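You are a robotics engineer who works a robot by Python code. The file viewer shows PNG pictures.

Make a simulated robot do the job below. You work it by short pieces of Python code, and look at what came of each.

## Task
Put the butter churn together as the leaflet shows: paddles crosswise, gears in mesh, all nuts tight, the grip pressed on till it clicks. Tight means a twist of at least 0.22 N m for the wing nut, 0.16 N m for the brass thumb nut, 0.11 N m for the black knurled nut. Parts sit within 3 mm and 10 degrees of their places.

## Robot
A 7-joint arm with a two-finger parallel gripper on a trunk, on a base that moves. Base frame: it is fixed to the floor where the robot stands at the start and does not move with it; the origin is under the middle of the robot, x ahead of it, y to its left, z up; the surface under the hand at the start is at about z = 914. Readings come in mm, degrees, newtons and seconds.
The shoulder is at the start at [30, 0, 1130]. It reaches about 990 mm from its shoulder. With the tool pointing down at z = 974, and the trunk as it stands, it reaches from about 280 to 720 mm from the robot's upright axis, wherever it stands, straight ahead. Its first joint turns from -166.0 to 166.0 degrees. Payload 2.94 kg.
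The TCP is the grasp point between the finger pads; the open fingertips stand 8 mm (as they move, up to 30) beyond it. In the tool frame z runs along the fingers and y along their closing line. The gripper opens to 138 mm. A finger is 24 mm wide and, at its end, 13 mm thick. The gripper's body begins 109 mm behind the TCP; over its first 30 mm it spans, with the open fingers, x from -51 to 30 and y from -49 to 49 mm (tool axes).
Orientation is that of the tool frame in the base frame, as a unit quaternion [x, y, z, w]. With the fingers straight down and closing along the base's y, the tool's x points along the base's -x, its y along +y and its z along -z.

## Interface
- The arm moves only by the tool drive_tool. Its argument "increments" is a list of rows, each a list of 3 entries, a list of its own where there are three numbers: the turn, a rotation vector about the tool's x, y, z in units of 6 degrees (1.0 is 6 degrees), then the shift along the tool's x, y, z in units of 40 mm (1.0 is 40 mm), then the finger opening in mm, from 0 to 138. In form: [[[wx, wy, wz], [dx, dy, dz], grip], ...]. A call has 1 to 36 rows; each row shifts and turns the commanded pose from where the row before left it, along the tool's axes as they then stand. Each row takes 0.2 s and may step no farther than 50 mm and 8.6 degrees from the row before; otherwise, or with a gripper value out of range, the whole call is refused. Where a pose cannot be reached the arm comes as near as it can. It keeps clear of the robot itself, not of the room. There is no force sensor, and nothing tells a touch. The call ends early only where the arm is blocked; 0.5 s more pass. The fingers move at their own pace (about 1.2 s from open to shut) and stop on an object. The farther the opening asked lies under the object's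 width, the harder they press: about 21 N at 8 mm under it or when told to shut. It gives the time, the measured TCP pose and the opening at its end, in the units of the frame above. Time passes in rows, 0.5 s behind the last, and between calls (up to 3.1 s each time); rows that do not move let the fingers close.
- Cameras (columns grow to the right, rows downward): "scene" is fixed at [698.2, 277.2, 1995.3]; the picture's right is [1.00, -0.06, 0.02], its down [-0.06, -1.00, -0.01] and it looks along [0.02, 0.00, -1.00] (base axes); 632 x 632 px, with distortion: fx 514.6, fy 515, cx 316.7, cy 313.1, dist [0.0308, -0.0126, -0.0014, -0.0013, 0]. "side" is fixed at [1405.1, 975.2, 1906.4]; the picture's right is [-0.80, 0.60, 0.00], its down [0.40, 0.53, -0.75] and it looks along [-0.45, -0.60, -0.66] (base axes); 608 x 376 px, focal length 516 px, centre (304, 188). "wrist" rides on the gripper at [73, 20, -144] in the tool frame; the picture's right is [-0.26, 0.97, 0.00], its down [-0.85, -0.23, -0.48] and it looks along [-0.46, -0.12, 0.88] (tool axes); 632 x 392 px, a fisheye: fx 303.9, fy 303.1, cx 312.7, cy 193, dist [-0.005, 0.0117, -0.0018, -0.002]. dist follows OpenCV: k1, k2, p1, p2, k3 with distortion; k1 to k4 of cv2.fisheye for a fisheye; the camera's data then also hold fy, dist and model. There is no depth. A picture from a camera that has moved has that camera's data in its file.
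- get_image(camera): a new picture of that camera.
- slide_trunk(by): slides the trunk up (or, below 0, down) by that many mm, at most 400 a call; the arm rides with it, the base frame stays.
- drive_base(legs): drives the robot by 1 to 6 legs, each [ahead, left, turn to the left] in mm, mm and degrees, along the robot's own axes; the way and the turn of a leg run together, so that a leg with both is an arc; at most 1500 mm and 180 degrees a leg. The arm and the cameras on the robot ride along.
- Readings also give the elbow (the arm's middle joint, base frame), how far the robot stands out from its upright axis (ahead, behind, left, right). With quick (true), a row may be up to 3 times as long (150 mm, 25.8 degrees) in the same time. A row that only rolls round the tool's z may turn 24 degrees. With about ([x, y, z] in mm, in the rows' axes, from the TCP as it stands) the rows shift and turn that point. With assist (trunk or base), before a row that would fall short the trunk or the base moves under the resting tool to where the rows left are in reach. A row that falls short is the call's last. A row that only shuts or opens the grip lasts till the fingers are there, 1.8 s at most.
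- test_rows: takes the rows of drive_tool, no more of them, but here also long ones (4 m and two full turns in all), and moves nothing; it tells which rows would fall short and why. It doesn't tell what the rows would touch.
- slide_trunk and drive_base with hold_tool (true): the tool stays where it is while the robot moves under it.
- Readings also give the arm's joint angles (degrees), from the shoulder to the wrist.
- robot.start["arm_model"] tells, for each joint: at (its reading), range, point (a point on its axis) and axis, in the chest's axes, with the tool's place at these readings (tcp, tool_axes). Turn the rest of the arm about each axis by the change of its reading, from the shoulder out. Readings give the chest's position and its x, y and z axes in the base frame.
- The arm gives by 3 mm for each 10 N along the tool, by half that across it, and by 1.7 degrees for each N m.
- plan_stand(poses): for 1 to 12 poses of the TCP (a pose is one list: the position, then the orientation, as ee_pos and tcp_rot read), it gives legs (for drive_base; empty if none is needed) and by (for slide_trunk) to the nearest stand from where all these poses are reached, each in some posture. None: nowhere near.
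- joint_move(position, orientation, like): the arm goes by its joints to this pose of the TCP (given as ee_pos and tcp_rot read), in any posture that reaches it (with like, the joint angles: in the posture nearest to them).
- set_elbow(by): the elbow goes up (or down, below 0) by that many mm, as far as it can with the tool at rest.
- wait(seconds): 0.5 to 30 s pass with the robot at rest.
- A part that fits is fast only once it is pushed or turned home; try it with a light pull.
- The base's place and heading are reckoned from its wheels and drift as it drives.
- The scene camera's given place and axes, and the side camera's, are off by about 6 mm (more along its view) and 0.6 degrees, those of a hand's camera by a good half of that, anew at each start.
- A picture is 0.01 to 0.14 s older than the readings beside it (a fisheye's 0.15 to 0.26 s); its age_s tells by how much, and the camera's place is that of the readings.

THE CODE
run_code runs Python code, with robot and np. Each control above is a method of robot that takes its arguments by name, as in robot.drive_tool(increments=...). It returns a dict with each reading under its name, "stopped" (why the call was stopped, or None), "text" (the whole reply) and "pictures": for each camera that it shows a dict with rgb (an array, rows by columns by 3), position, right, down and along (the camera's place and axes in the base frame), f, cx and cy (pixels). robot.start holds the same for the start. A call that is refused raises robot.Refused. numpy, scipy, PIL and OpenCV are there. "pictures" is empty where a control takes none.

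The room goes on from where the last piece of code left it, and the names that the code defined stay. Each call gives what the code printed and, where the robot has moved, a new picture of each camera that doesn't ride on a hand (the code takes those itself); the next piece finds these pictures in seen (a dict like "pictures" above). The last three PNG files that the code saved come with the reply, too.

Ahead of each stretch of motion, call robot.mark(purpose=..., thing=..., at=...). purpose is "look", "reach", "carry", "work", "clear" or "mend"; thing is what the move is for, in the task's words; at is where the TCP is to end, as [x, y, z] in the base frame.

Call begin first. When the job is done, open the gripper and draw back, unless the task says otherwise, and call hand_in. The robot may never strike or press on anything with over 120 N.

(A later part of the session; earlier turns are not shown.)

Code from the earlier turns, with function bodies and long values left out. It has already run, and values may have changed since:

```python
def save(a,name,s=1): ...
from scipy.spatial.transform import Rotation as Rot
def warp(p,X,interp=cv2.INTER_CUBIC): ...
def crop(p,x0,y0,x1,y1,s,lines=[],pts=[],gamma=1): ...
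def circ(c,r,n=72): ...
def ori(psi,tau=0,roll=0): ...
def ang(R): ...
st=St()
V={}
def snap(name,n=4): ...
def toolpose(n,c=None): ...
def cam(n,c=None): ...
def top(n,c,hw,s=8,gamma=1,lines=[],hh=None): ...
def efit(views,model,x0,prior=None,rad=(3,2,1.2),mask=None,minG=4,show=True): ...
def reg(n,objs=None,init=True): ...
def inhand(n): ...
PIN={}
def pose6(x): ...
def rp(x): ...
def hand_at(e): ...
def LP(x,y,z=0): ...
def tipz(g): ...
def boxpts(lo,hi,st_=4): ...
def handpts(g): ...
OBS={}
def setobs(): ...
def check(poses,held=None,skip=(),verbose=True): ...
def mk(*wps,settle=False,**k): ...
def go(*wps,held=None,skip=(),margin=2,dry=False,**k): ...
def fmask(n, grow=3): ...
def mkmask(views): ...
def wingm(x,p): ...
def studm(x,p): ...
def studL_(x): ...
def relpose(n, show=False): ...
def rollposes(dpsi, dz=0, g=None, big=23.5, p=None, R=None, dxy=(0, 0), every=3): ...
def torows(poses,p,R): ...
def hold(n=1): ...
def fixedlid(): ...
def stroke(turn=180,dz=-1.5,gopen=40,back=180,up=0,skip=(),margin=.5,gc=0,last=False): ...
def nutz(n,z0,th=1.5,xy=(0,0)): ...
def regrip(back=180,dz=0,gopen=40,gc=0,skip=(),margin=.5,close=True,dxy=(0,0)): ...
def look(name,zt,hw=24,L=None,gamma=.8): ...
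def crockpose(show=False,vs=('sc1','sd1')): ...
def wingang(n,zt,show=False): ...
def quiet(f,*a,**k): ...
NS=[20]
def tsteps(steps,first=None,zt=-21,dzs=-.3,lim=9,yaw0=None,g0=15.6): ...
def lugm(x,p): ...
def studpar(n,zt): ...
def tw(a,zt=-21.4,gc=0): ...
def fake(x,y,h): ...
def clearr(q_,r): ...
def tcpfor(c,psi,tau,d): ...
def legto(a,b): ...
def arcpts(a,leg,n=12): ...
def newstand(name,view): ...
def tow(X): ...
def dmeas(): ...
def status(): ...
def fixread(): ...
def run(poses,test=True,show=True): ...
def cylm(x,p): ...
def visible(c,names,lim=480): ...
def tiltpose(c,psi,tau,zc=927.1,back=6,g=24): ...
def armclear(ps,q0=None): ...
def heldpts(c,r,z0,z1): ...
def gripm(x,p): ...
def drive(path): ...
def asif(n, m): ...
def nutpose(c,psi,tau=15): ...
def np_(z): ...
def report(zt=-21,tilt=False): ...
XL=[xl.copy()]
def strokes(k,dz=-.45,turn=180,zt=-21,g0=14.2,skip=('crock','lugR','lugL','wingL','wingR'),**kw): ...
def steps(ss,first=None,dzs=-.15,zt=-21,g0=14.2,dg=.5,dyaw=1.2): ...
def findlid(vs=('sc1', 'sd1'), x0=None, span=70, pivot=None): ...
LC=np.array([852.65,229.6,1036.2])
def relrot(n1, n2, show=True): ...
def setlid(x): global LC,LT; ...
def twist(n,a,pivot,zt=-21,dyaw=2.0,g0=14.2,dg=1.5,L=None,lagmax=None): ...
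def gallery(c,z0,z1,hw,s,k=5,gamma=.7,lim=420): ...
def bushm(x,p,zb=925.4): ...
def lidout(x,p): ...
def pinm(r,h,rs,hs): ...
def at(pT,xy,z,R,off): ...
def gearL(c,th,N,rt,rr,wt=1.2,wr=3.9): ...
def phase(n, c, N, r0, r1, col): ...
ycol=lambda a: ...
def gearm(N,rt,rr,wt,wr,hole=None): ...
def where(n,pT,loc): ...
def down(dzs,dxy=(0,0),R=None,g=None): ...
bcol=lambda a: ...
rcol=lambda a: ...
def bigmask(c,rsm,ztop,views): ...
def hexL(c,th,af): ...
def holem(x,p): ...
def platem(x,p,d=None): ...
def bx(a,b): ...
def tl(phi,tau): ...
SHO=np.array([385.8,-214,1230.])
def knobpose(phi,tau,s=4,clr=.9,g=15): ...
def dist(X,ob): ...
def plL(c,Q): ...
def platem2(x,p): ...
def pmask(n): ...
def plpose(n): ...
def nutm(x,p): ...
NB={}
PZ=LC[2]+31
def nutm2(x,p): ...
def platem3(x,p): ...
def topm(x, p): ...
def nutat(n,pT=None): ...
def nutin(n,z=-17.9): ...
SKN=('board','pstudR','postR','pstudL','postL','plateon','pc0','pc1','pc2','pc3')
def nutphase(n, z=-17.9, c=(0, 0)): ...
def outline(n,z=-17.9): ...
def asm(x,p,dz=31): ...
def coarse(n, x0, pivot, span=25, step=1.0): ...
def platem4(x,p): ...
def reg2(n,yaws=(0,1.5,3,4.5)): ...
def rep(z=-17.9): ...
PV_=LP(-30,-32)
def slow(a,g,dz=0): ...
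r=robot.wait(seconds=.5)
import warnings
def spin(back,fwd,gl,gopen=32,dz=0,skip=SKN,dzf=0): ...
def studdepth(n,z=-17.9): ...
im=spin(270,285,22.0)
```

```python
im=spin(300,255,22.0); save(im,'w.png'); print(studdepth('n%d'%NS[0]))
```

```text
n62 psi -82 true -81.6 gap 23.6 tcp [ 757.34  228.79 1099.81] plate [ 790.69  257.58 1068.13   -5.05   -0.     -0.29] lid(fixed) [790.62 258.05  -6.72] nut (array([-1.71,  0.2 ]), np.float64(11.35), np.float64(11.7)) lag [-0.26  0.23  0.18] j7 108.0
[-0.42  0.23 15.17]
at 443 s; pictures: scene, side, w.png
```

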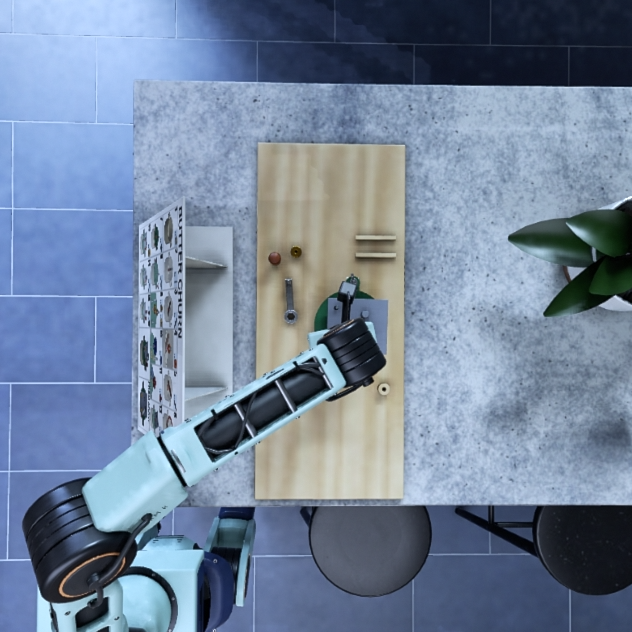

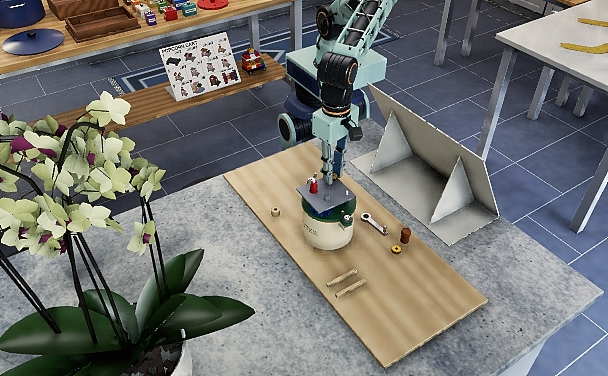

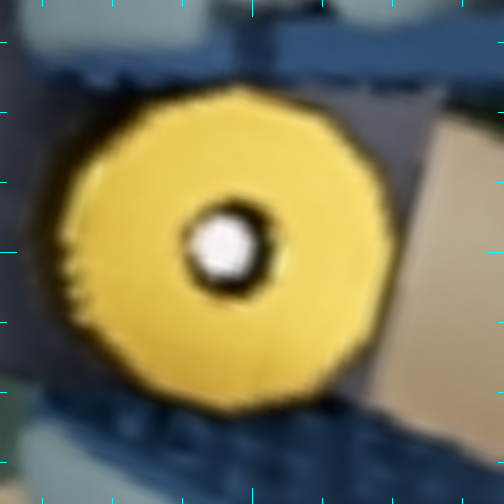

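```python
def slow(a,g,dz=0,pre=[]):
    p,R=st.p.copy(),st.R.copy(); n=max(int(np.ceil(a/7)),1)
    ps=[(p+[0,0,dz*k/n],R@Rot.from_rotvec([0,0,np.radians(a*k/n)]).as_matrix(),g) for k in range(1,n+1)]; run(pre+ps+[ps[-1]]*2,show=False); return rep()
def tighten(n,a,dyaw=1.5,first=True):
    ims=[]; y0=XL[0][3]
    for i in range(n):
        ims.append(slow(a,0,pre=[(st.p.copy(),st.R.copy(),0)] if (i==0 and st.g!=0) else []))
        x=findlid(pivot=PV_,span=a+4); xf=efit(['sc1','sd1'],topm,x,prior=[2,2,.2,2,.05,.05],show=False); print('  crock',xf[[0,1,3]]); XL[0]=np.r_[xf[:2],1036.5,xf[3],0,0]
        if y0-xf[3]>dyaw: print('crock follows'); break
    save(np.hstack(ims[-4:]),'w.png')
XL[0]=np.array([790.65,258.1,1036.5,-6.6,0,0])
tighten(4,8)
```

```text
n63 psi -90 true -89.8 gap 22.5 tcp [ 757.45  229.02 1099.73] plate [ 790.85  257.59 1068.24   -5.01    0.26   -0.23] lid(fixed) [790.71 258.13  -6.68] nut (array([-1.38,  0.14]), np.float64(11.29), np.float64(-9.9)) lag [-0.08  0.41  0.4 ] j7 115.2
  crock [790.67 258.15  -6.82]
n64 psi -98 true -97.5 gap 22.5 tcp [ 757.44  228.69 1099.72] plate [ 790.89  257.73 1068.12   -4.9    -0.05   -0.17] lid(fixed) [791.02 258.52  -6.33] nut (array([-1.8 ,  0.12]), np.float64(11.3), np.float64(-5.9)) lag [0.02 0.32 0.37] j7 121.8
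  crock [790.92 258.38  -6.52]
n65 psi -106 true -105.1 gap 22.5 tcp [ 757.25  228.81 1099.75] plate [ 790.79  257.72 1068.07   -4.96    0.03   -0.25] lid(fixed) [791.36 258.67  -6.23] nut (array([-1.69,  0.15]), np.float64(11.31), np.float64(-6.1)) lag [-0.02  0.41  0.96] j7 128.8
  crock [791.21 258.56  -6.33]
n66 psi -114 true -113.3 gap 23.0 tcp [ 757.36  229.57 1099.68] plate [ 790.97  257.61 1068.31   -4.97    0.55   -0.05] lid(fixed) [790.85 258.15  -6.47] nut (array([-0.71,  0.21]), np.float64(11.16), np.float64(-1.5)) lag [-0.19  0.29  0.66] j7 136.5
  crock [790.73 258.12  -6.66]
at 447 s; pictures: scene, side
```

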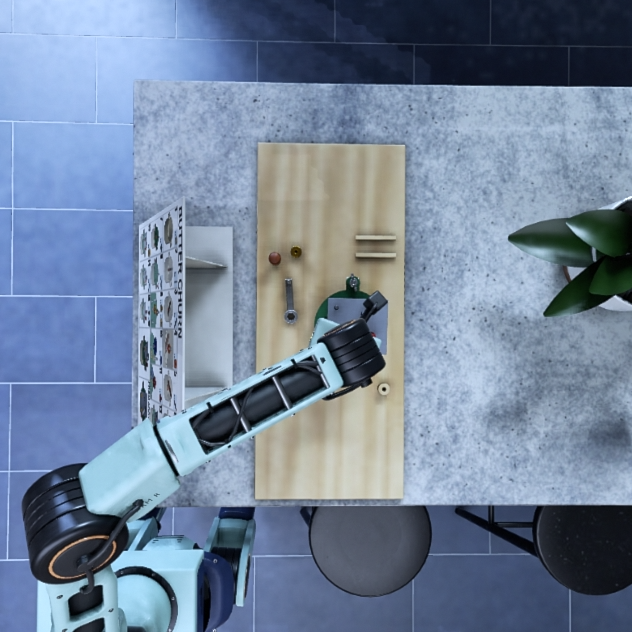

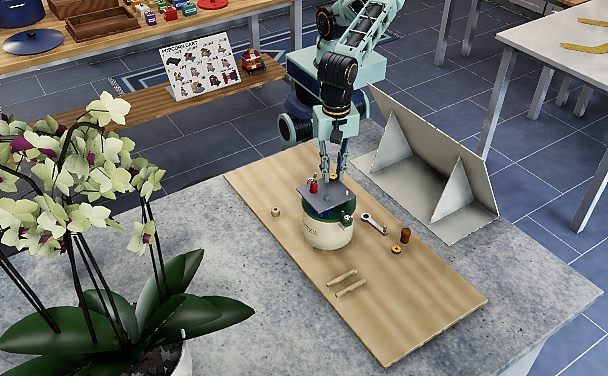

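```python
robot.mark(purpose='clear',thing='brass thumb nut',at=(st.p+[0,0,28]).round(1).tolist())
run([(st.p.copy(),st.R.copy(),32)]*2,test=False)
im=rep(); print(studdepth('n%d'%NS[0]))
save(np.hstack([top(inhand('n%d'%k),[0,0,-17.9],18,9) for k in range(62,NS[0]+1)][1:]),'w2.png')
```

```text
t 448.2 cmd [ 756.84  230.82 1100.  ] [-114.   -0.    0.] | meas-cmd [-0.34 -0.18 -0.9 ] [-0.06  0.1   0.24] gap 32.1 q [4.2, 51.5, -58.6, 77.4, 43.7, 75.0, 137.0] up 3.0
n67 psi -114 true -113.9 gap 32.1 tcp [ 758.02  229.29 1099.83] plate [ 790.78  257.57 1068.19   -4.86    0.07    0.09] lid(fixed) [790.92 258.25  -6.52] nut (array([-0.81, -0.37]), np.float64(11.12), np.float64(-0.6)) lag [-0.06  0.1   0.24] j7 137.0
[-0.68  0.08 15.96]
at 448 s; pictures: scene, side, w2.png
```

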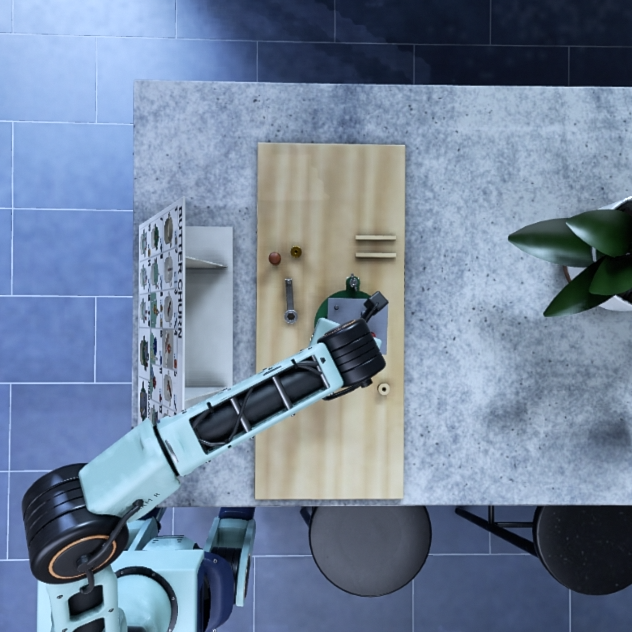

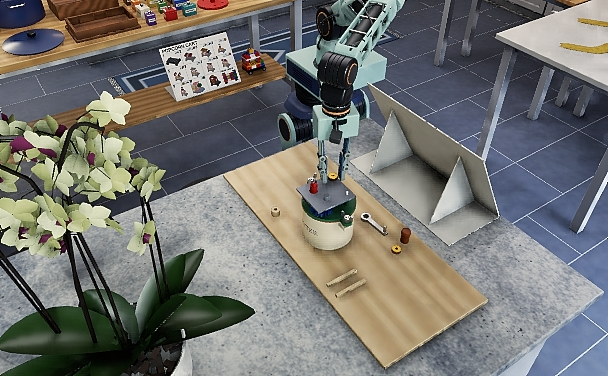

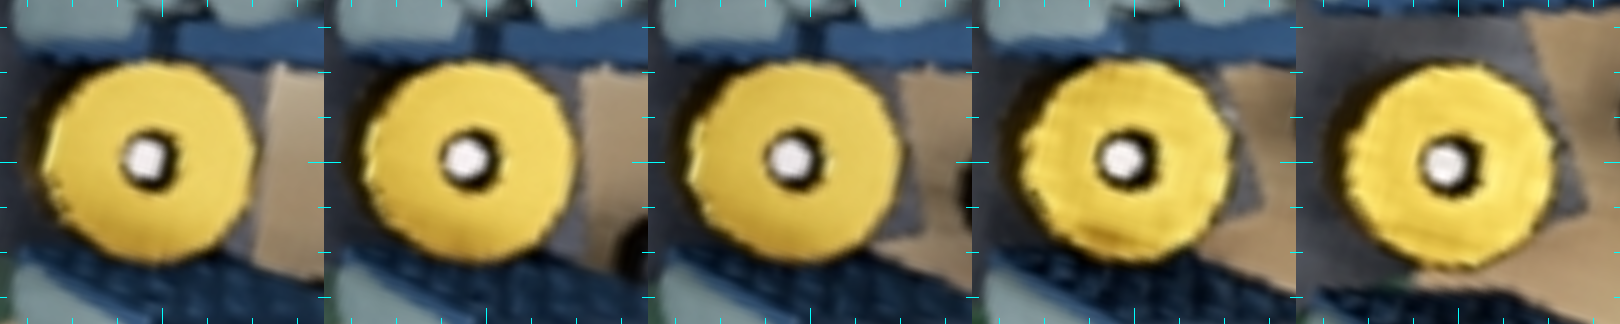

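```python
setlid([790.6,258.2,1036.5,-6.5,0,0]); OBS['nutR']=(*LP(-30,-32)[:2],12,PZ+12.5)
off=np.array([1.4,-.9,-.5]); pN=np.r_[NB['b1'][:2],957.3]; RN=ori(0)
W=[(st.p+[0,0,24],ori(-106),32),([738,300,1128],ori(-75),32),([708,378,1085],ori(-42),36),([696,412,1025],ori(-14),36),(pN-off+[0,0,24],RN,36)]
ps=mk(*W,settle=True); print([int(np.linalg.norm(p_-272*R_[:,2]-SHO)) for p_,R_,g in ps]); armclear(ps)
robot.mark(purpose='reach',thing='brass thumb nut',at=pN.round(1).tolist())
go(*W,settle=True,skip=('board','plateon','pc1'))
snap('x8'); reg('x8',['board']); t_,R_=toolpose('x8')
x=efit(['x8'],nutm2,NB['b1'],prior=[2,2,.1,.1,.2],mask=mkmask(['x8'])); print(x,t_)
save(crop(cam('x8'),100,0,532,300,3,gamma=.8,lines=[circ(x[:3],11.8)]),'w.png')
```

```text
[599, 607, 617, 627, 638, 648, 657, 666, 675, 685, 689, 693, 698, 701, 701, 701, 701, 701]
arm axis to leaflet 112.0 max reach 700 end q [ 14.  75. -35.  33.  35.  78.  54.]
clearance: nutR 3.7@1, pstudR 12.5@1, b1 15.0@17, pstudL 15.9@6, hexon 17.3@1, grip 17.7@15 of 18
t 452.0 cmd [694.65 415.77 981.8 ] [ 0. -0.  0.] | meas-cmd [ 0.51 -1.21 -1.9 ] [-0.34 -0.11 -0.16] gap 36.4 q [14.7, 74.7, -32.8, 32.1, 32.0, 78.3, 55.4] up 3.0
x8 cam in cmd tool [  79.75   24.83 -142.8 ]
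x8 {'sc': 33, 'a1': 0, 'a2': 0, 'a3': 0} x8 true-cmd [ 0.79 -1.91 -0.2 ] [-0.25 -0.09 -0.17]
  v0 c0 n25 med 0.06 mad 0.19;  v0 c1 n21 med -0.02 mad 0.15;
fit [696.25 414.5  937.8   11.85   3.04] +- [0.08 0.06 0.08 0.05 0.05]
[696.25 414.5  937.8   11.85   3.04] [695.44 413.85 981.6 ]
at 452 s; pictures: scene, side, w.png
```

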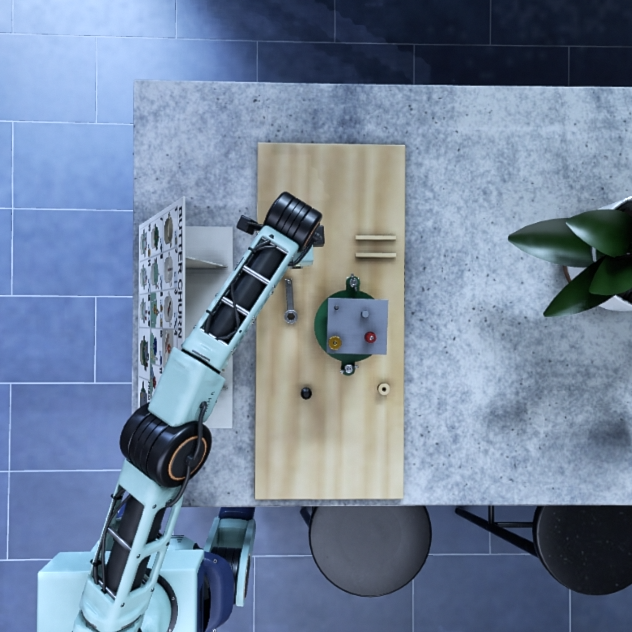

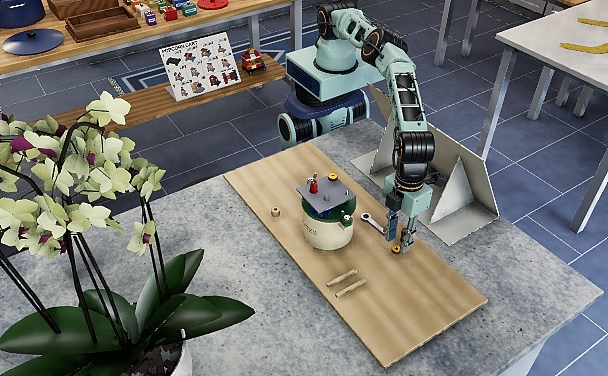

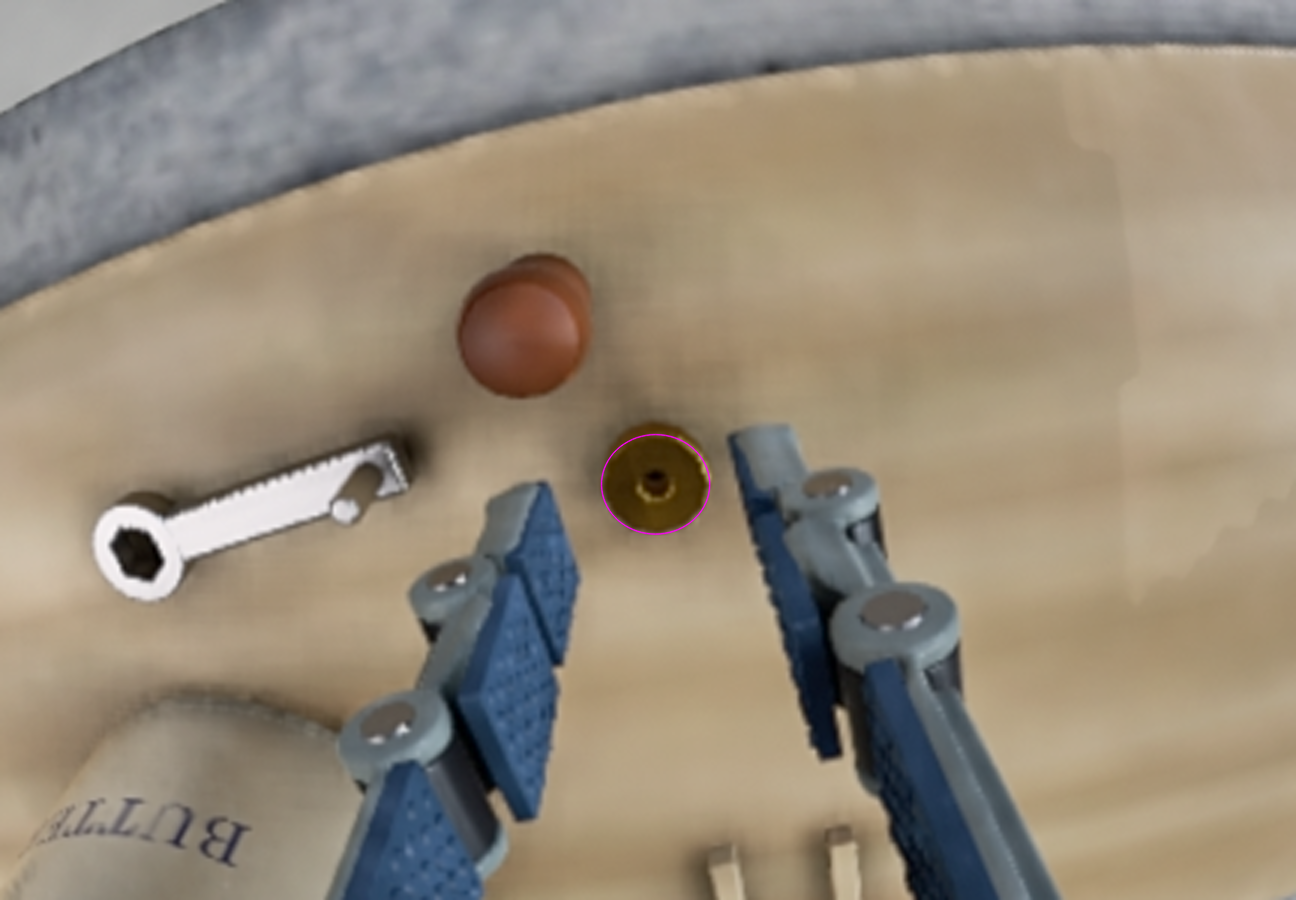

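```python
pc=st.p+[.75,.65,-24.2]; R_=st.R.copy()
ps=[(pc+[0,0,17],R_,36),(pc+[0,0,8],R_,36),(pc+[0,0,2],R_,36),(pc,R_,36),(pc,R_,36),(pc,R_,0),(pc,R_,0)]
check(ps,skip=('b1',)); run(ps)
snap('x9'); reg('x9',['board']); t_,R_=toolpose('x9')
x=efit(['x9'],nutm2,NB['b1'],prior=[2,2,.1,.1,.2],mask=mkmask(['x9'])); print(x,t_)
nT=R_.T@(np.r_[x[:2],925.5]-t_); print(nT)
assert 22<st.last['finger_gap']<24.6 and np.abs(nT[:2]).max()<1.2
OBS.pop('b1',None); HN=np.vstack([circ([0,0,z],12,16) for z in(nT[2]-12,nT[2])])
SLp=LP(-30,32); RN=ori(95); off=np.array([.4,-.6,0]); pH=at(nT*[.5,0,1],SLp,1083,RN,off)
robot.mark(purpose='carry',thing='brass thumb nut',at=np.r_[SLp[:2],PZ+34].round(1).tolist())
W=[(st.p+[1,-2,32],ori(4),0),([703,395,1050],ori(30),0),([722,362,1112],ori(55),0),([748,318,1130],ori(78),0),(pH+[-2,3,10],ori(92),0),(pH,RN,0,12)]
ps=mk(*W,settle=True); print([int(np.linalg.norm(p_-272*R_[:,2]-SHO)) for p_,R_,g in ps]); armclear(ps)
ps=ps+[ps[-1]]; assert check(ps,HN,skip=('board',))>3; run(ps)
snap('y1'); reg('y1',['board']); t_,R_=toolpose('y1')
xl=efit(['y1'],topm,XL[0],prior=[2,2,.2,1,.05,.05],mask=mkmask(['y1'])); c2,Q2=pose6(xl)
print('nut',t_+R_@nT,'stud',SLp,c2+Q2@[-30,32,0])
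save(crop(cam('y1'),130,0,500,310,4,gamma=.8,lines=[circ(LP(-30,s*32,42),2.5) for s in(1,-1)]+[circ(t_+R_@(nT-[0,0,12]),3.2),circ(LC,68)]),'w.png')
```

```text
clearance: board 2.2@4, grip 17.9@5, crankpin 18.5@2, wingL 44.3@4, pc0 52.7@4, lugL 55.8@4 of 7
t 454.0 cmd [695.4  416.42 957.6 ] [ 0. -0.  0.] | meas-cmd [-0.44 -1.96  0.1 ] [-0.34 -0.11  0.3 ] gap 24.0 q [14.9, 76.7, -32.2, 31.8, 32.1, 76.4, 55.0] up 3.0
x9 cam in cmd tool [  77.1    23.28 -143.2 ]
x9 {'sc': 22, 'a1': 0, 'a2': 0, 'a3': 0} x9 true-cmd [ 1.23 -1.6  -0.92] [-0.28 -0.14  0.32]
  v0 c0 n12 med -0.00 mad 0.16;  v0 c1 n12 med -0.07 mad 0.32;
fit [696.6  414.79 937.8   11.82   2.98] +- [0.1  0.1  0.08 0.07 0.09]
[696.6  414.79 937.8   11.82   2.98] [696.63 414.82 956.68]
[ 0.11  0.12 31.18]
[701, 699, 696, 693, 691, 688, 685, 683, 676, 670, 664, 659, 654, 652, 652, 652]
arm axis to leaflet 112.0 max reach 700 end q [ 23.  48. -21.  59.  16.  75. -50.]
clearance: pstudL 8.9@15, plateon 15.5@15, pc0 15.5@15, grip 18.5@1, knobon 18.6@15, postL 20.0@15 of 17
t 457.5 cmd [ 764.01  294.04 1114.18] [95. -0.  0.] | meas-cmd [-0.39  0.    0.12] [-0.23 -0.25  0.1 ] gap 24.0 q [21.4, 49.2, -25.0, 59.1, 19.0, 75.3, -51.5] up 3.0
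y1 cam in cmd tool [  67.63   27.21 -143.42]
y1 {'sc': 227, 'a1': 86, 'a2': 72, 'a3': 103} y1 true-cmd [ 0.06 -0.19 -0.56] [-0.15 -0.22  0.06]
  v0 c3 n31 med 0.04 mad 0.18;
fit [ 789.1   258.92 1036.56   -6.5     0.      0.  ] +- [0.06 0.1  0.17 0.83 0.04 0.04]
nut [ 764.08  293.65 1082.44] stud [ 764.42  293.39 1036.5 ] [ 762.92  294.11 1036.56]
at 458 s; pictures: scene, side, w.png
```

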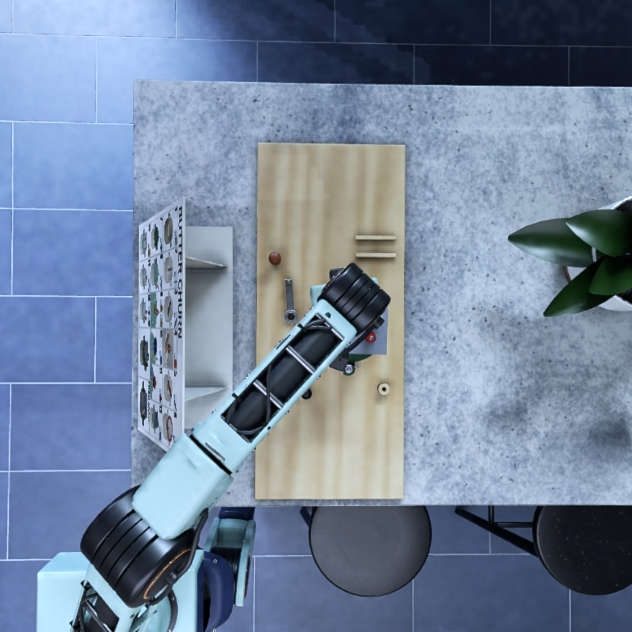

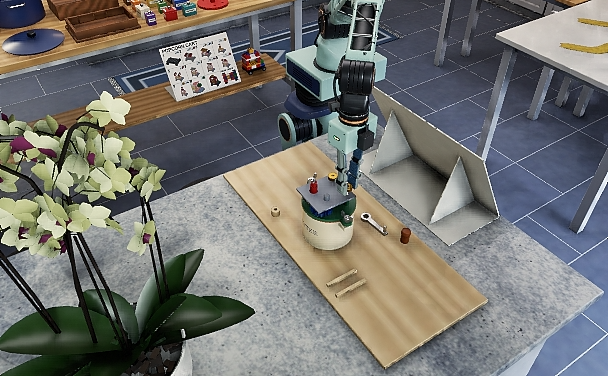

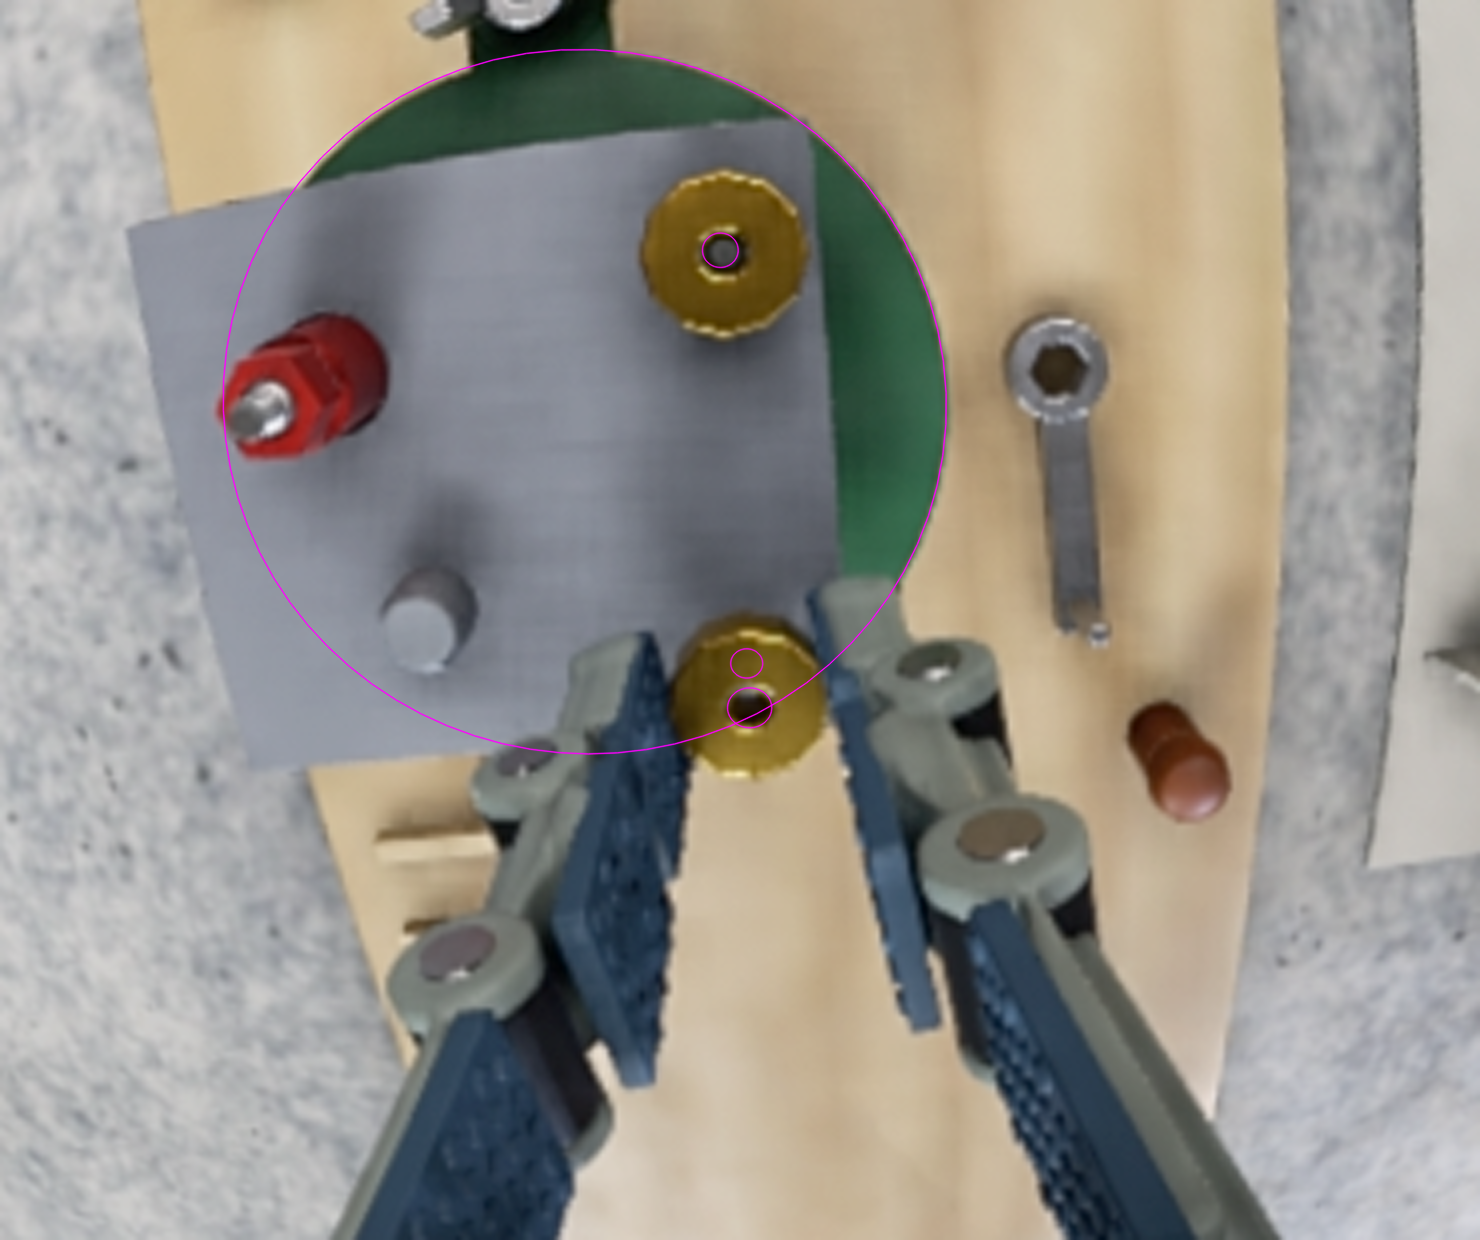

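```python
ims=[]
for n in('n60','n61','n66','n67'):
    ims.append(top(n,LP(-30,32,42),8,22,gamma=.8,lines=[circ(LP(-30,32,42),2.4)]))
ims.append(top('y1',LP(-30,-32,42),8,22,gamma=.8,lines=[circ(LP(-30,-32,42),2.4)]))
ims2=[top(n,LP(*PIN['tall'],70),8,22,gamma=.8,lines=[circ(LP(*PIN['tall'],70),2.4)]) for n in('n60','n61','n66','n67','y1')]
save(np.vstack([np.hstack(ims),np.hstack(ims2)]),'w.png')
print(efit(['y1'],nutm2,np.r_[LP(-30,-32,43.2),11.8,3.1],prior=[2,2,.1,.1,.2],show=False),LP(-30,-32))
print(efit(['y1'],platem4,np.r_[790.8,257.6,1068,-4.9,0,0],prior=[2,2,.5,2,1,1],mask=mkmask(['y1']),show=False))
```

```text
[ 756.68  230.45 1079.71   11.92    3.2 ] [ 757.17  229.8  1036.5 ]
[ 790.11  258.29 1068.29   -5.03   -0.27   -0.42]
at 458 s; pictures: w.png
```

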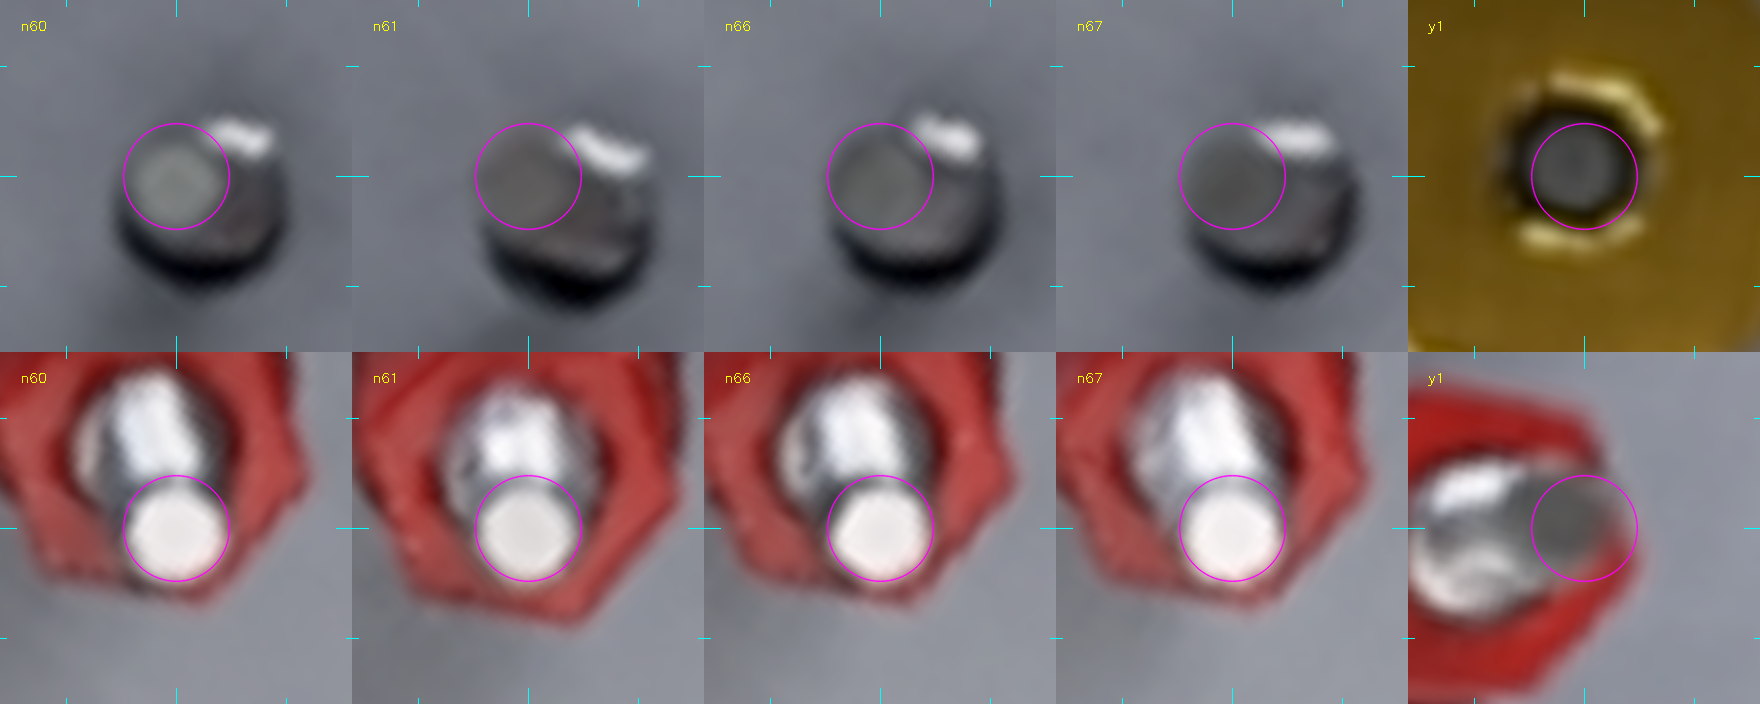

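```python
p=st.p+[-.2,0,0]; ps=[(p-[0,0,d],st.R,0) for d in(2.5,5,7.5,10,11.5,12,12,12)]; run(ps)
snap('y2'); reg('y2',['board']); t_,R_=toolpose('y2'); print('nut base',t_+R_@nT)
print(efit(['y2'],nutm2,np.r_[LP(-30,-32,43.2),11.8,3.1],prior=[2,2,.1,.1,.2],show=False))
save(np.hstack([top(inhand(n),[0,0,-19],17,11,gamma=.8,lines=[circ([0,0,-19],11.8),circ([0,0,-19],3.2)]) for n in('x9','y1','y2')]),'w.png')
```

```text
t 459.2 cmd [ 763.81  294.04 1102.18] [95. -0.  0.] | meas-cmd [ 0.31 -0.6   0.72] [ 0.01 -0.16  0.02] gap 24.0 q [21.6, 49.5, -24.6, 60.1, 19.3, 74.0, -51.8] up 3.0
y2 cam in cmd tool [  67.56   24.59 -146.42]
y2 {'sc': 215, 'a1': 85, 'a2': 71, 'a3': 102} y2 true-cmd [ 0.02 -0.31  1.86] [ 0.04 -0.1   0.01]
nut base [ 763.77  293.63 1072.86]
[ 756.66  230.45 1079.71   11.92    3.25]
at 459 s; pictures: scene, side, w.png
```

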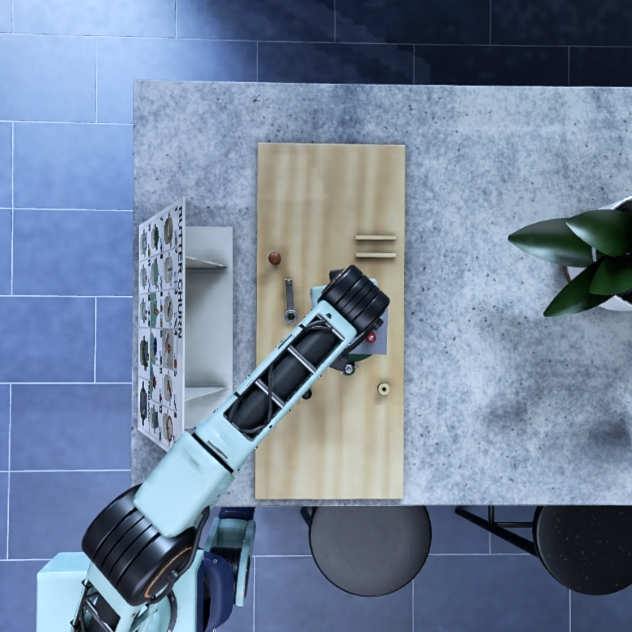

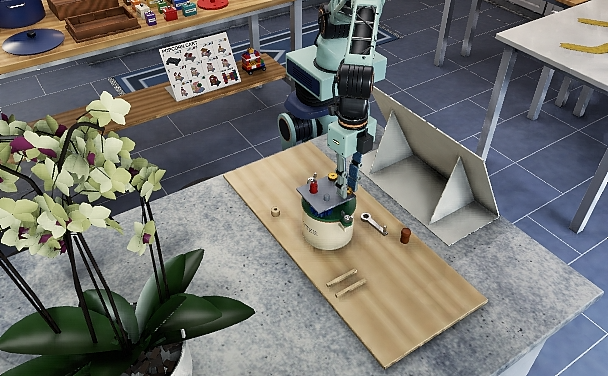

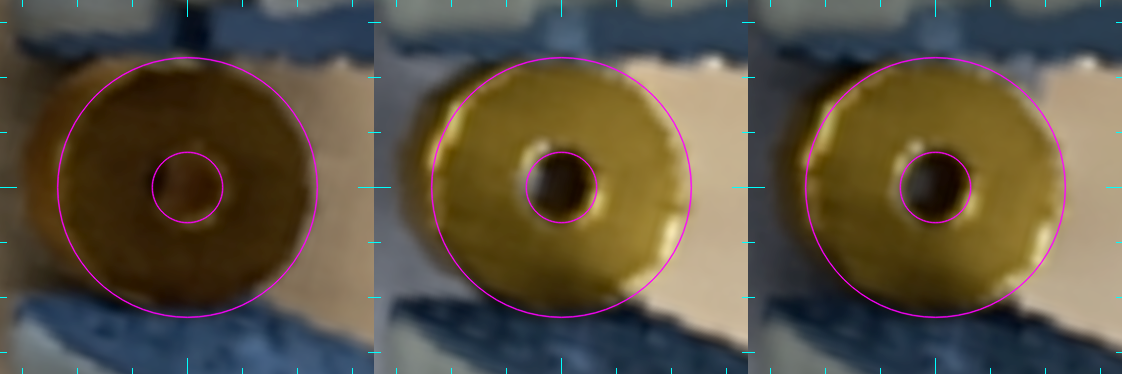

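```python
PV_=LP(-30,32); XL[0]=np.array([790.6,258.2,1036.5,-5.0,0,0])
robot.mark(purpose='work',thing='brass thumb nut',at=np.r_[st.p[:2],1100].round(1).tolist())
b=rollposes(-210,0,0); check(b,skip=SKN); run(b)
ims=[spin(300,300,22.0,dz=-2.0)]; print(studdepth('n%d'%NS[0]))
save(np.hstack(ims),'w.png')
```

```text
clearance: knobon 17.6@8, wingL 18.5@7, nutR 21.5@6, bluehubon 25.4@8, yon 26.0@4, blueon 28.3@8 of 9
t 461.5 cmd [ 763.81  294.04 1102.18] [-115.   -0.    0.] | meas-cmd [ 0.41 -0.2   1.12] [0.1  0.06 0.32] gap 24.0 q [7.8, 59.9, -60.1, 60.3, 49.3, 82.7, 144.5] up 3.0
n68 psi -115 true -115.0 gap 24.0 tcp [ 764.27  292.   1099.6 ] plate [ 790.94  258.36 1067.89   -5.12   -0.19   -1.12] lid(fixed) [790.92 258.14  -6.04] nut (array([-0.58, -0.19]), np.float64(11.33), np.float64(1.3)) lag [ 0.07  0.32 -0.09] j7 144.8
[-1.6   0.34  8.52]
at 469 s; pictures: scene, side, w.png
```

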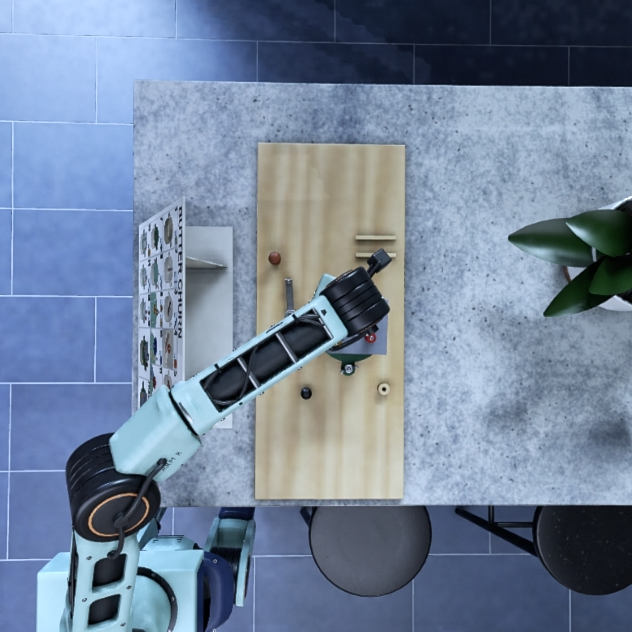

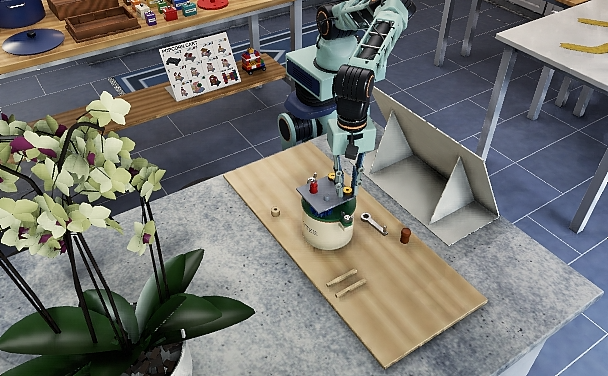

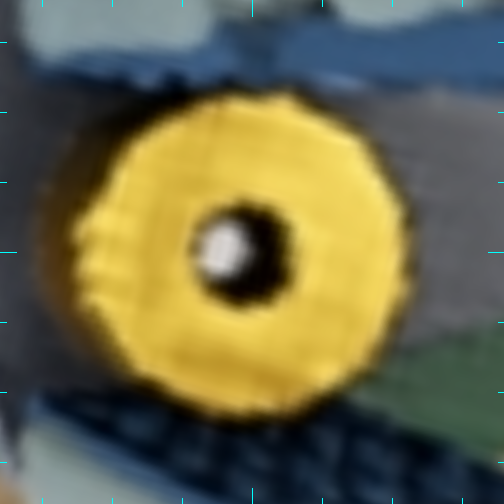

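```python
ims=[]; d0=-1.6
for k in range(3):
    ims.append(spin(300,300,22.0)); d=studdepth('n%d'%NS[0]); print(d)
    if d[0]-d0<.08 or d[0]>-.7: break
    d0=d[0]
save(np.hstack(ims),'w2.png')
```

```text
n69 psi -115 true -115.0 gap 23.4 tcp [ 764.36  292.21 1099.74] plate [ 791.    258.32 1067.88   -5.17   -0.17   -1.  ] lid(fixed) [791.25 258.35  -5.92] nut (array([-0.7 , -0.08]), np.float64(11.24), np.float64(-12.1)) lag [-0.28  0.23  0.32] j7 144.5
[-1.38  0.4  13.08]
n70 psi -115 true -114.8 gap 23.4 tcp [ 764.61  292.69 1099.36] plate [ 791.11  258.33 1067.87   -5.2     0.11   -1.1 ] lid(fixed) [791.   258.28  -5.67] nut (array([-0.29, -0.02]), np.float64(11.22), np.float64(-13.5)) lag [0.03 0.16 0.  ] j7 144.4
[-1.16  0.36 13.83]
n71 psi -115 true -114.9 gap 24.2 tcp [ 764.45  292.44 1098.88] plate [ 790.94  258.32 1067.87   -5.08   -0.33   -1.02] lid(fixed) [790.99 258.17  -5.87] nut (array([-0.75, -0.01]), np.float64(11.25), np.float64(-6.6)) lag [-0.09  0.35  0.32] j7 144.4
[-0.89  0.25 13.29]
at 491 s; pictures: scene, side, w2.png
```

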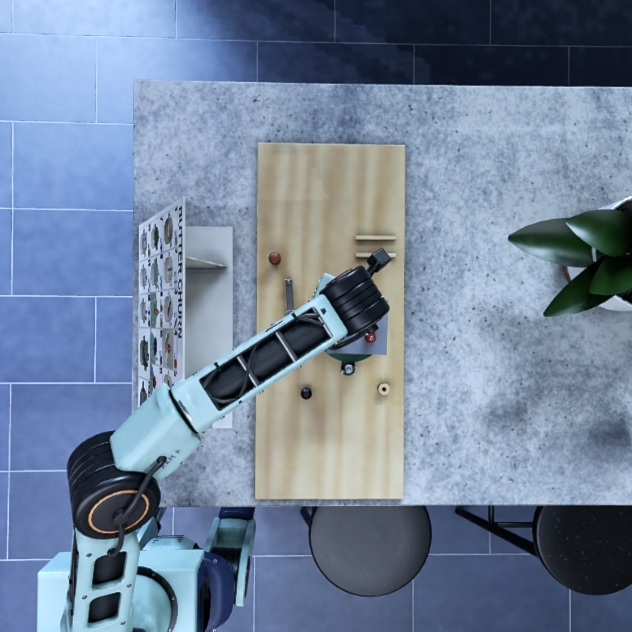

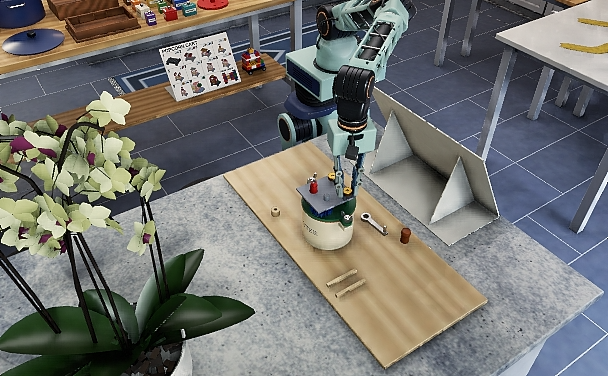

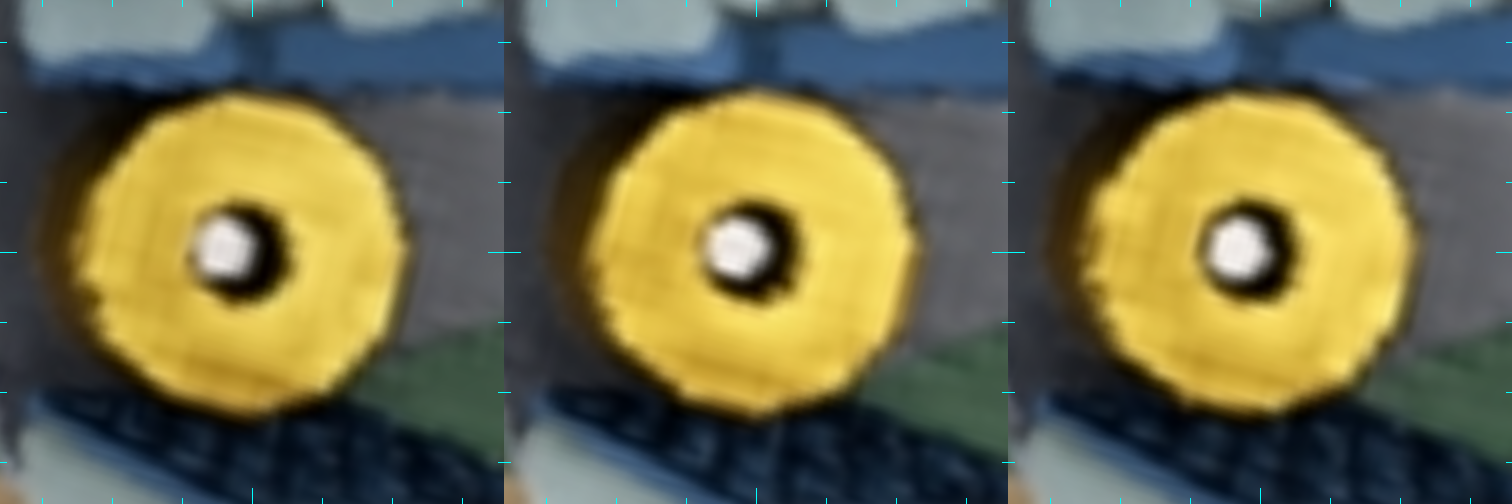

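```python
im=spin(300,270,21.8); print(studdepth('n%d'%NS[0])); save(im,'w.png')
```

```text
n72 psi -85 true -84.7 gap 24.2 tcp [ 764.93  291.29 1098.94] plate [ 790.52  258.87 1067.75   -4.64   -1.43    0.27] lid(fixed) [790.89 258.18  -5.96] nut (array([-2.19,  0.01]), np.float64(11.24), np.float64(-7.8)) lag [-0.26  0.39  0.18] j7 115.8
[-0.65  0.21 13.86]
at 498 s; pictures: scene, side, w.png
```

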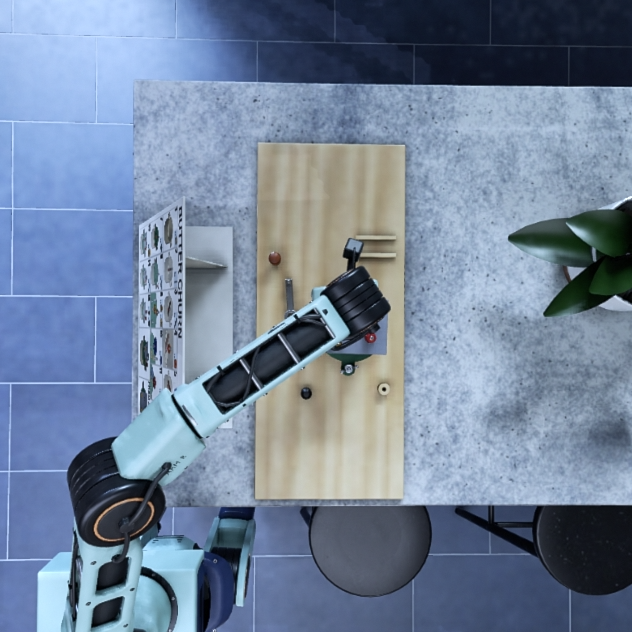

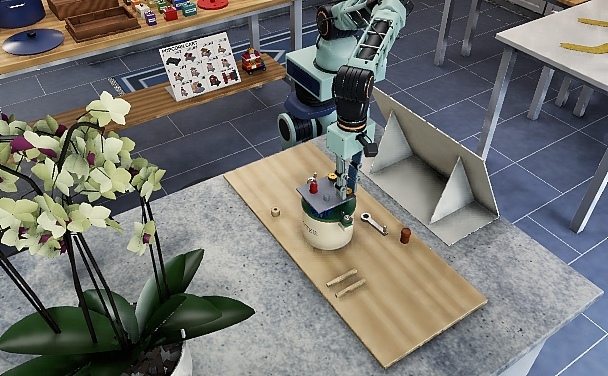

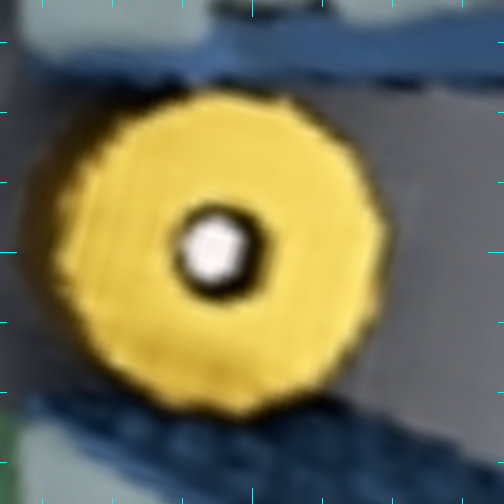

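```python
def tighten(n,a,dyaw=1.5,pre=None,lagstop=.6):
    ims=[]; y0=None
    x=findlid(pivot=PV_,span=4); y0=efit(['sc1','sd1'],topm,x,prior=[2,2,.2,2,.05,.05],show=False)[3]
    for i in range(n):
        if i==0 and pre: run(pre,show=False)
        ims.append(slow(a,0))
        x=findlid(pivot=PV_,span=a+4); xf=efit(['sc1','sd1'],topm,x,prior=[2,2,.2,2,.05,.05],show=False); XL[0]=np.r_[xf[:2],1036.5,xf[3],0,0]
        lag=(ang(toolpose('n%d'%NS[0])[1])[0]-ang(st.R)[0]+180)%360-180; print('  crock',xf[[0,1,3]],'lag by picture %.2f'%lag)
        if y0-xf[3]>dyaw: print('crock follows'); break
        if lag>lagstop and dmeas()[1][2]>lagstop-.1: print('resists'); break
    save(np.hstack(ims[-4:]),'w2.png')
p1=st.p+[-.3,1.3,0]
tighten(5,8,pre=[(p1,st.R.copy(),21.8),(p1,st.R.copy(),0)],lagstop=.7)
```

```text
n73 psi -93 true -92.3 gap 24.2 tcp [ 764.8   292.98 1098.62] plate [ 790.06  259.87 1067.35   -4.65   -2.67    1.72] lid(fixed) [790.73 258.6   -6.13] nut (array([-1.14,  0.06]), np.float64(11.23), np.float64(-2.6)) lag [-0.41 -0.07  0.48] j7 123.5
  crock [790.71 258.49  -6.32] lag by picture 0.66
n74 psi -101 true -100.0 gap 24.2 tcp [ 765.24  293.89 1098.61] plate [ 791.64  259.37 1068.35   -7.01    1.67   -1.77] lid(fixed) [790.65 259.06  -7.39] nut (array([-0.95,  0.07]), np.float64(11.25), np.float64(2.1)) lag [ 0.06 -0.25  0.93] j7 130.6
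  crock [790.57 259.    -7.39] lag by picture 1.02
resists
at 501 s; pictures: scene, side, w2.png
```

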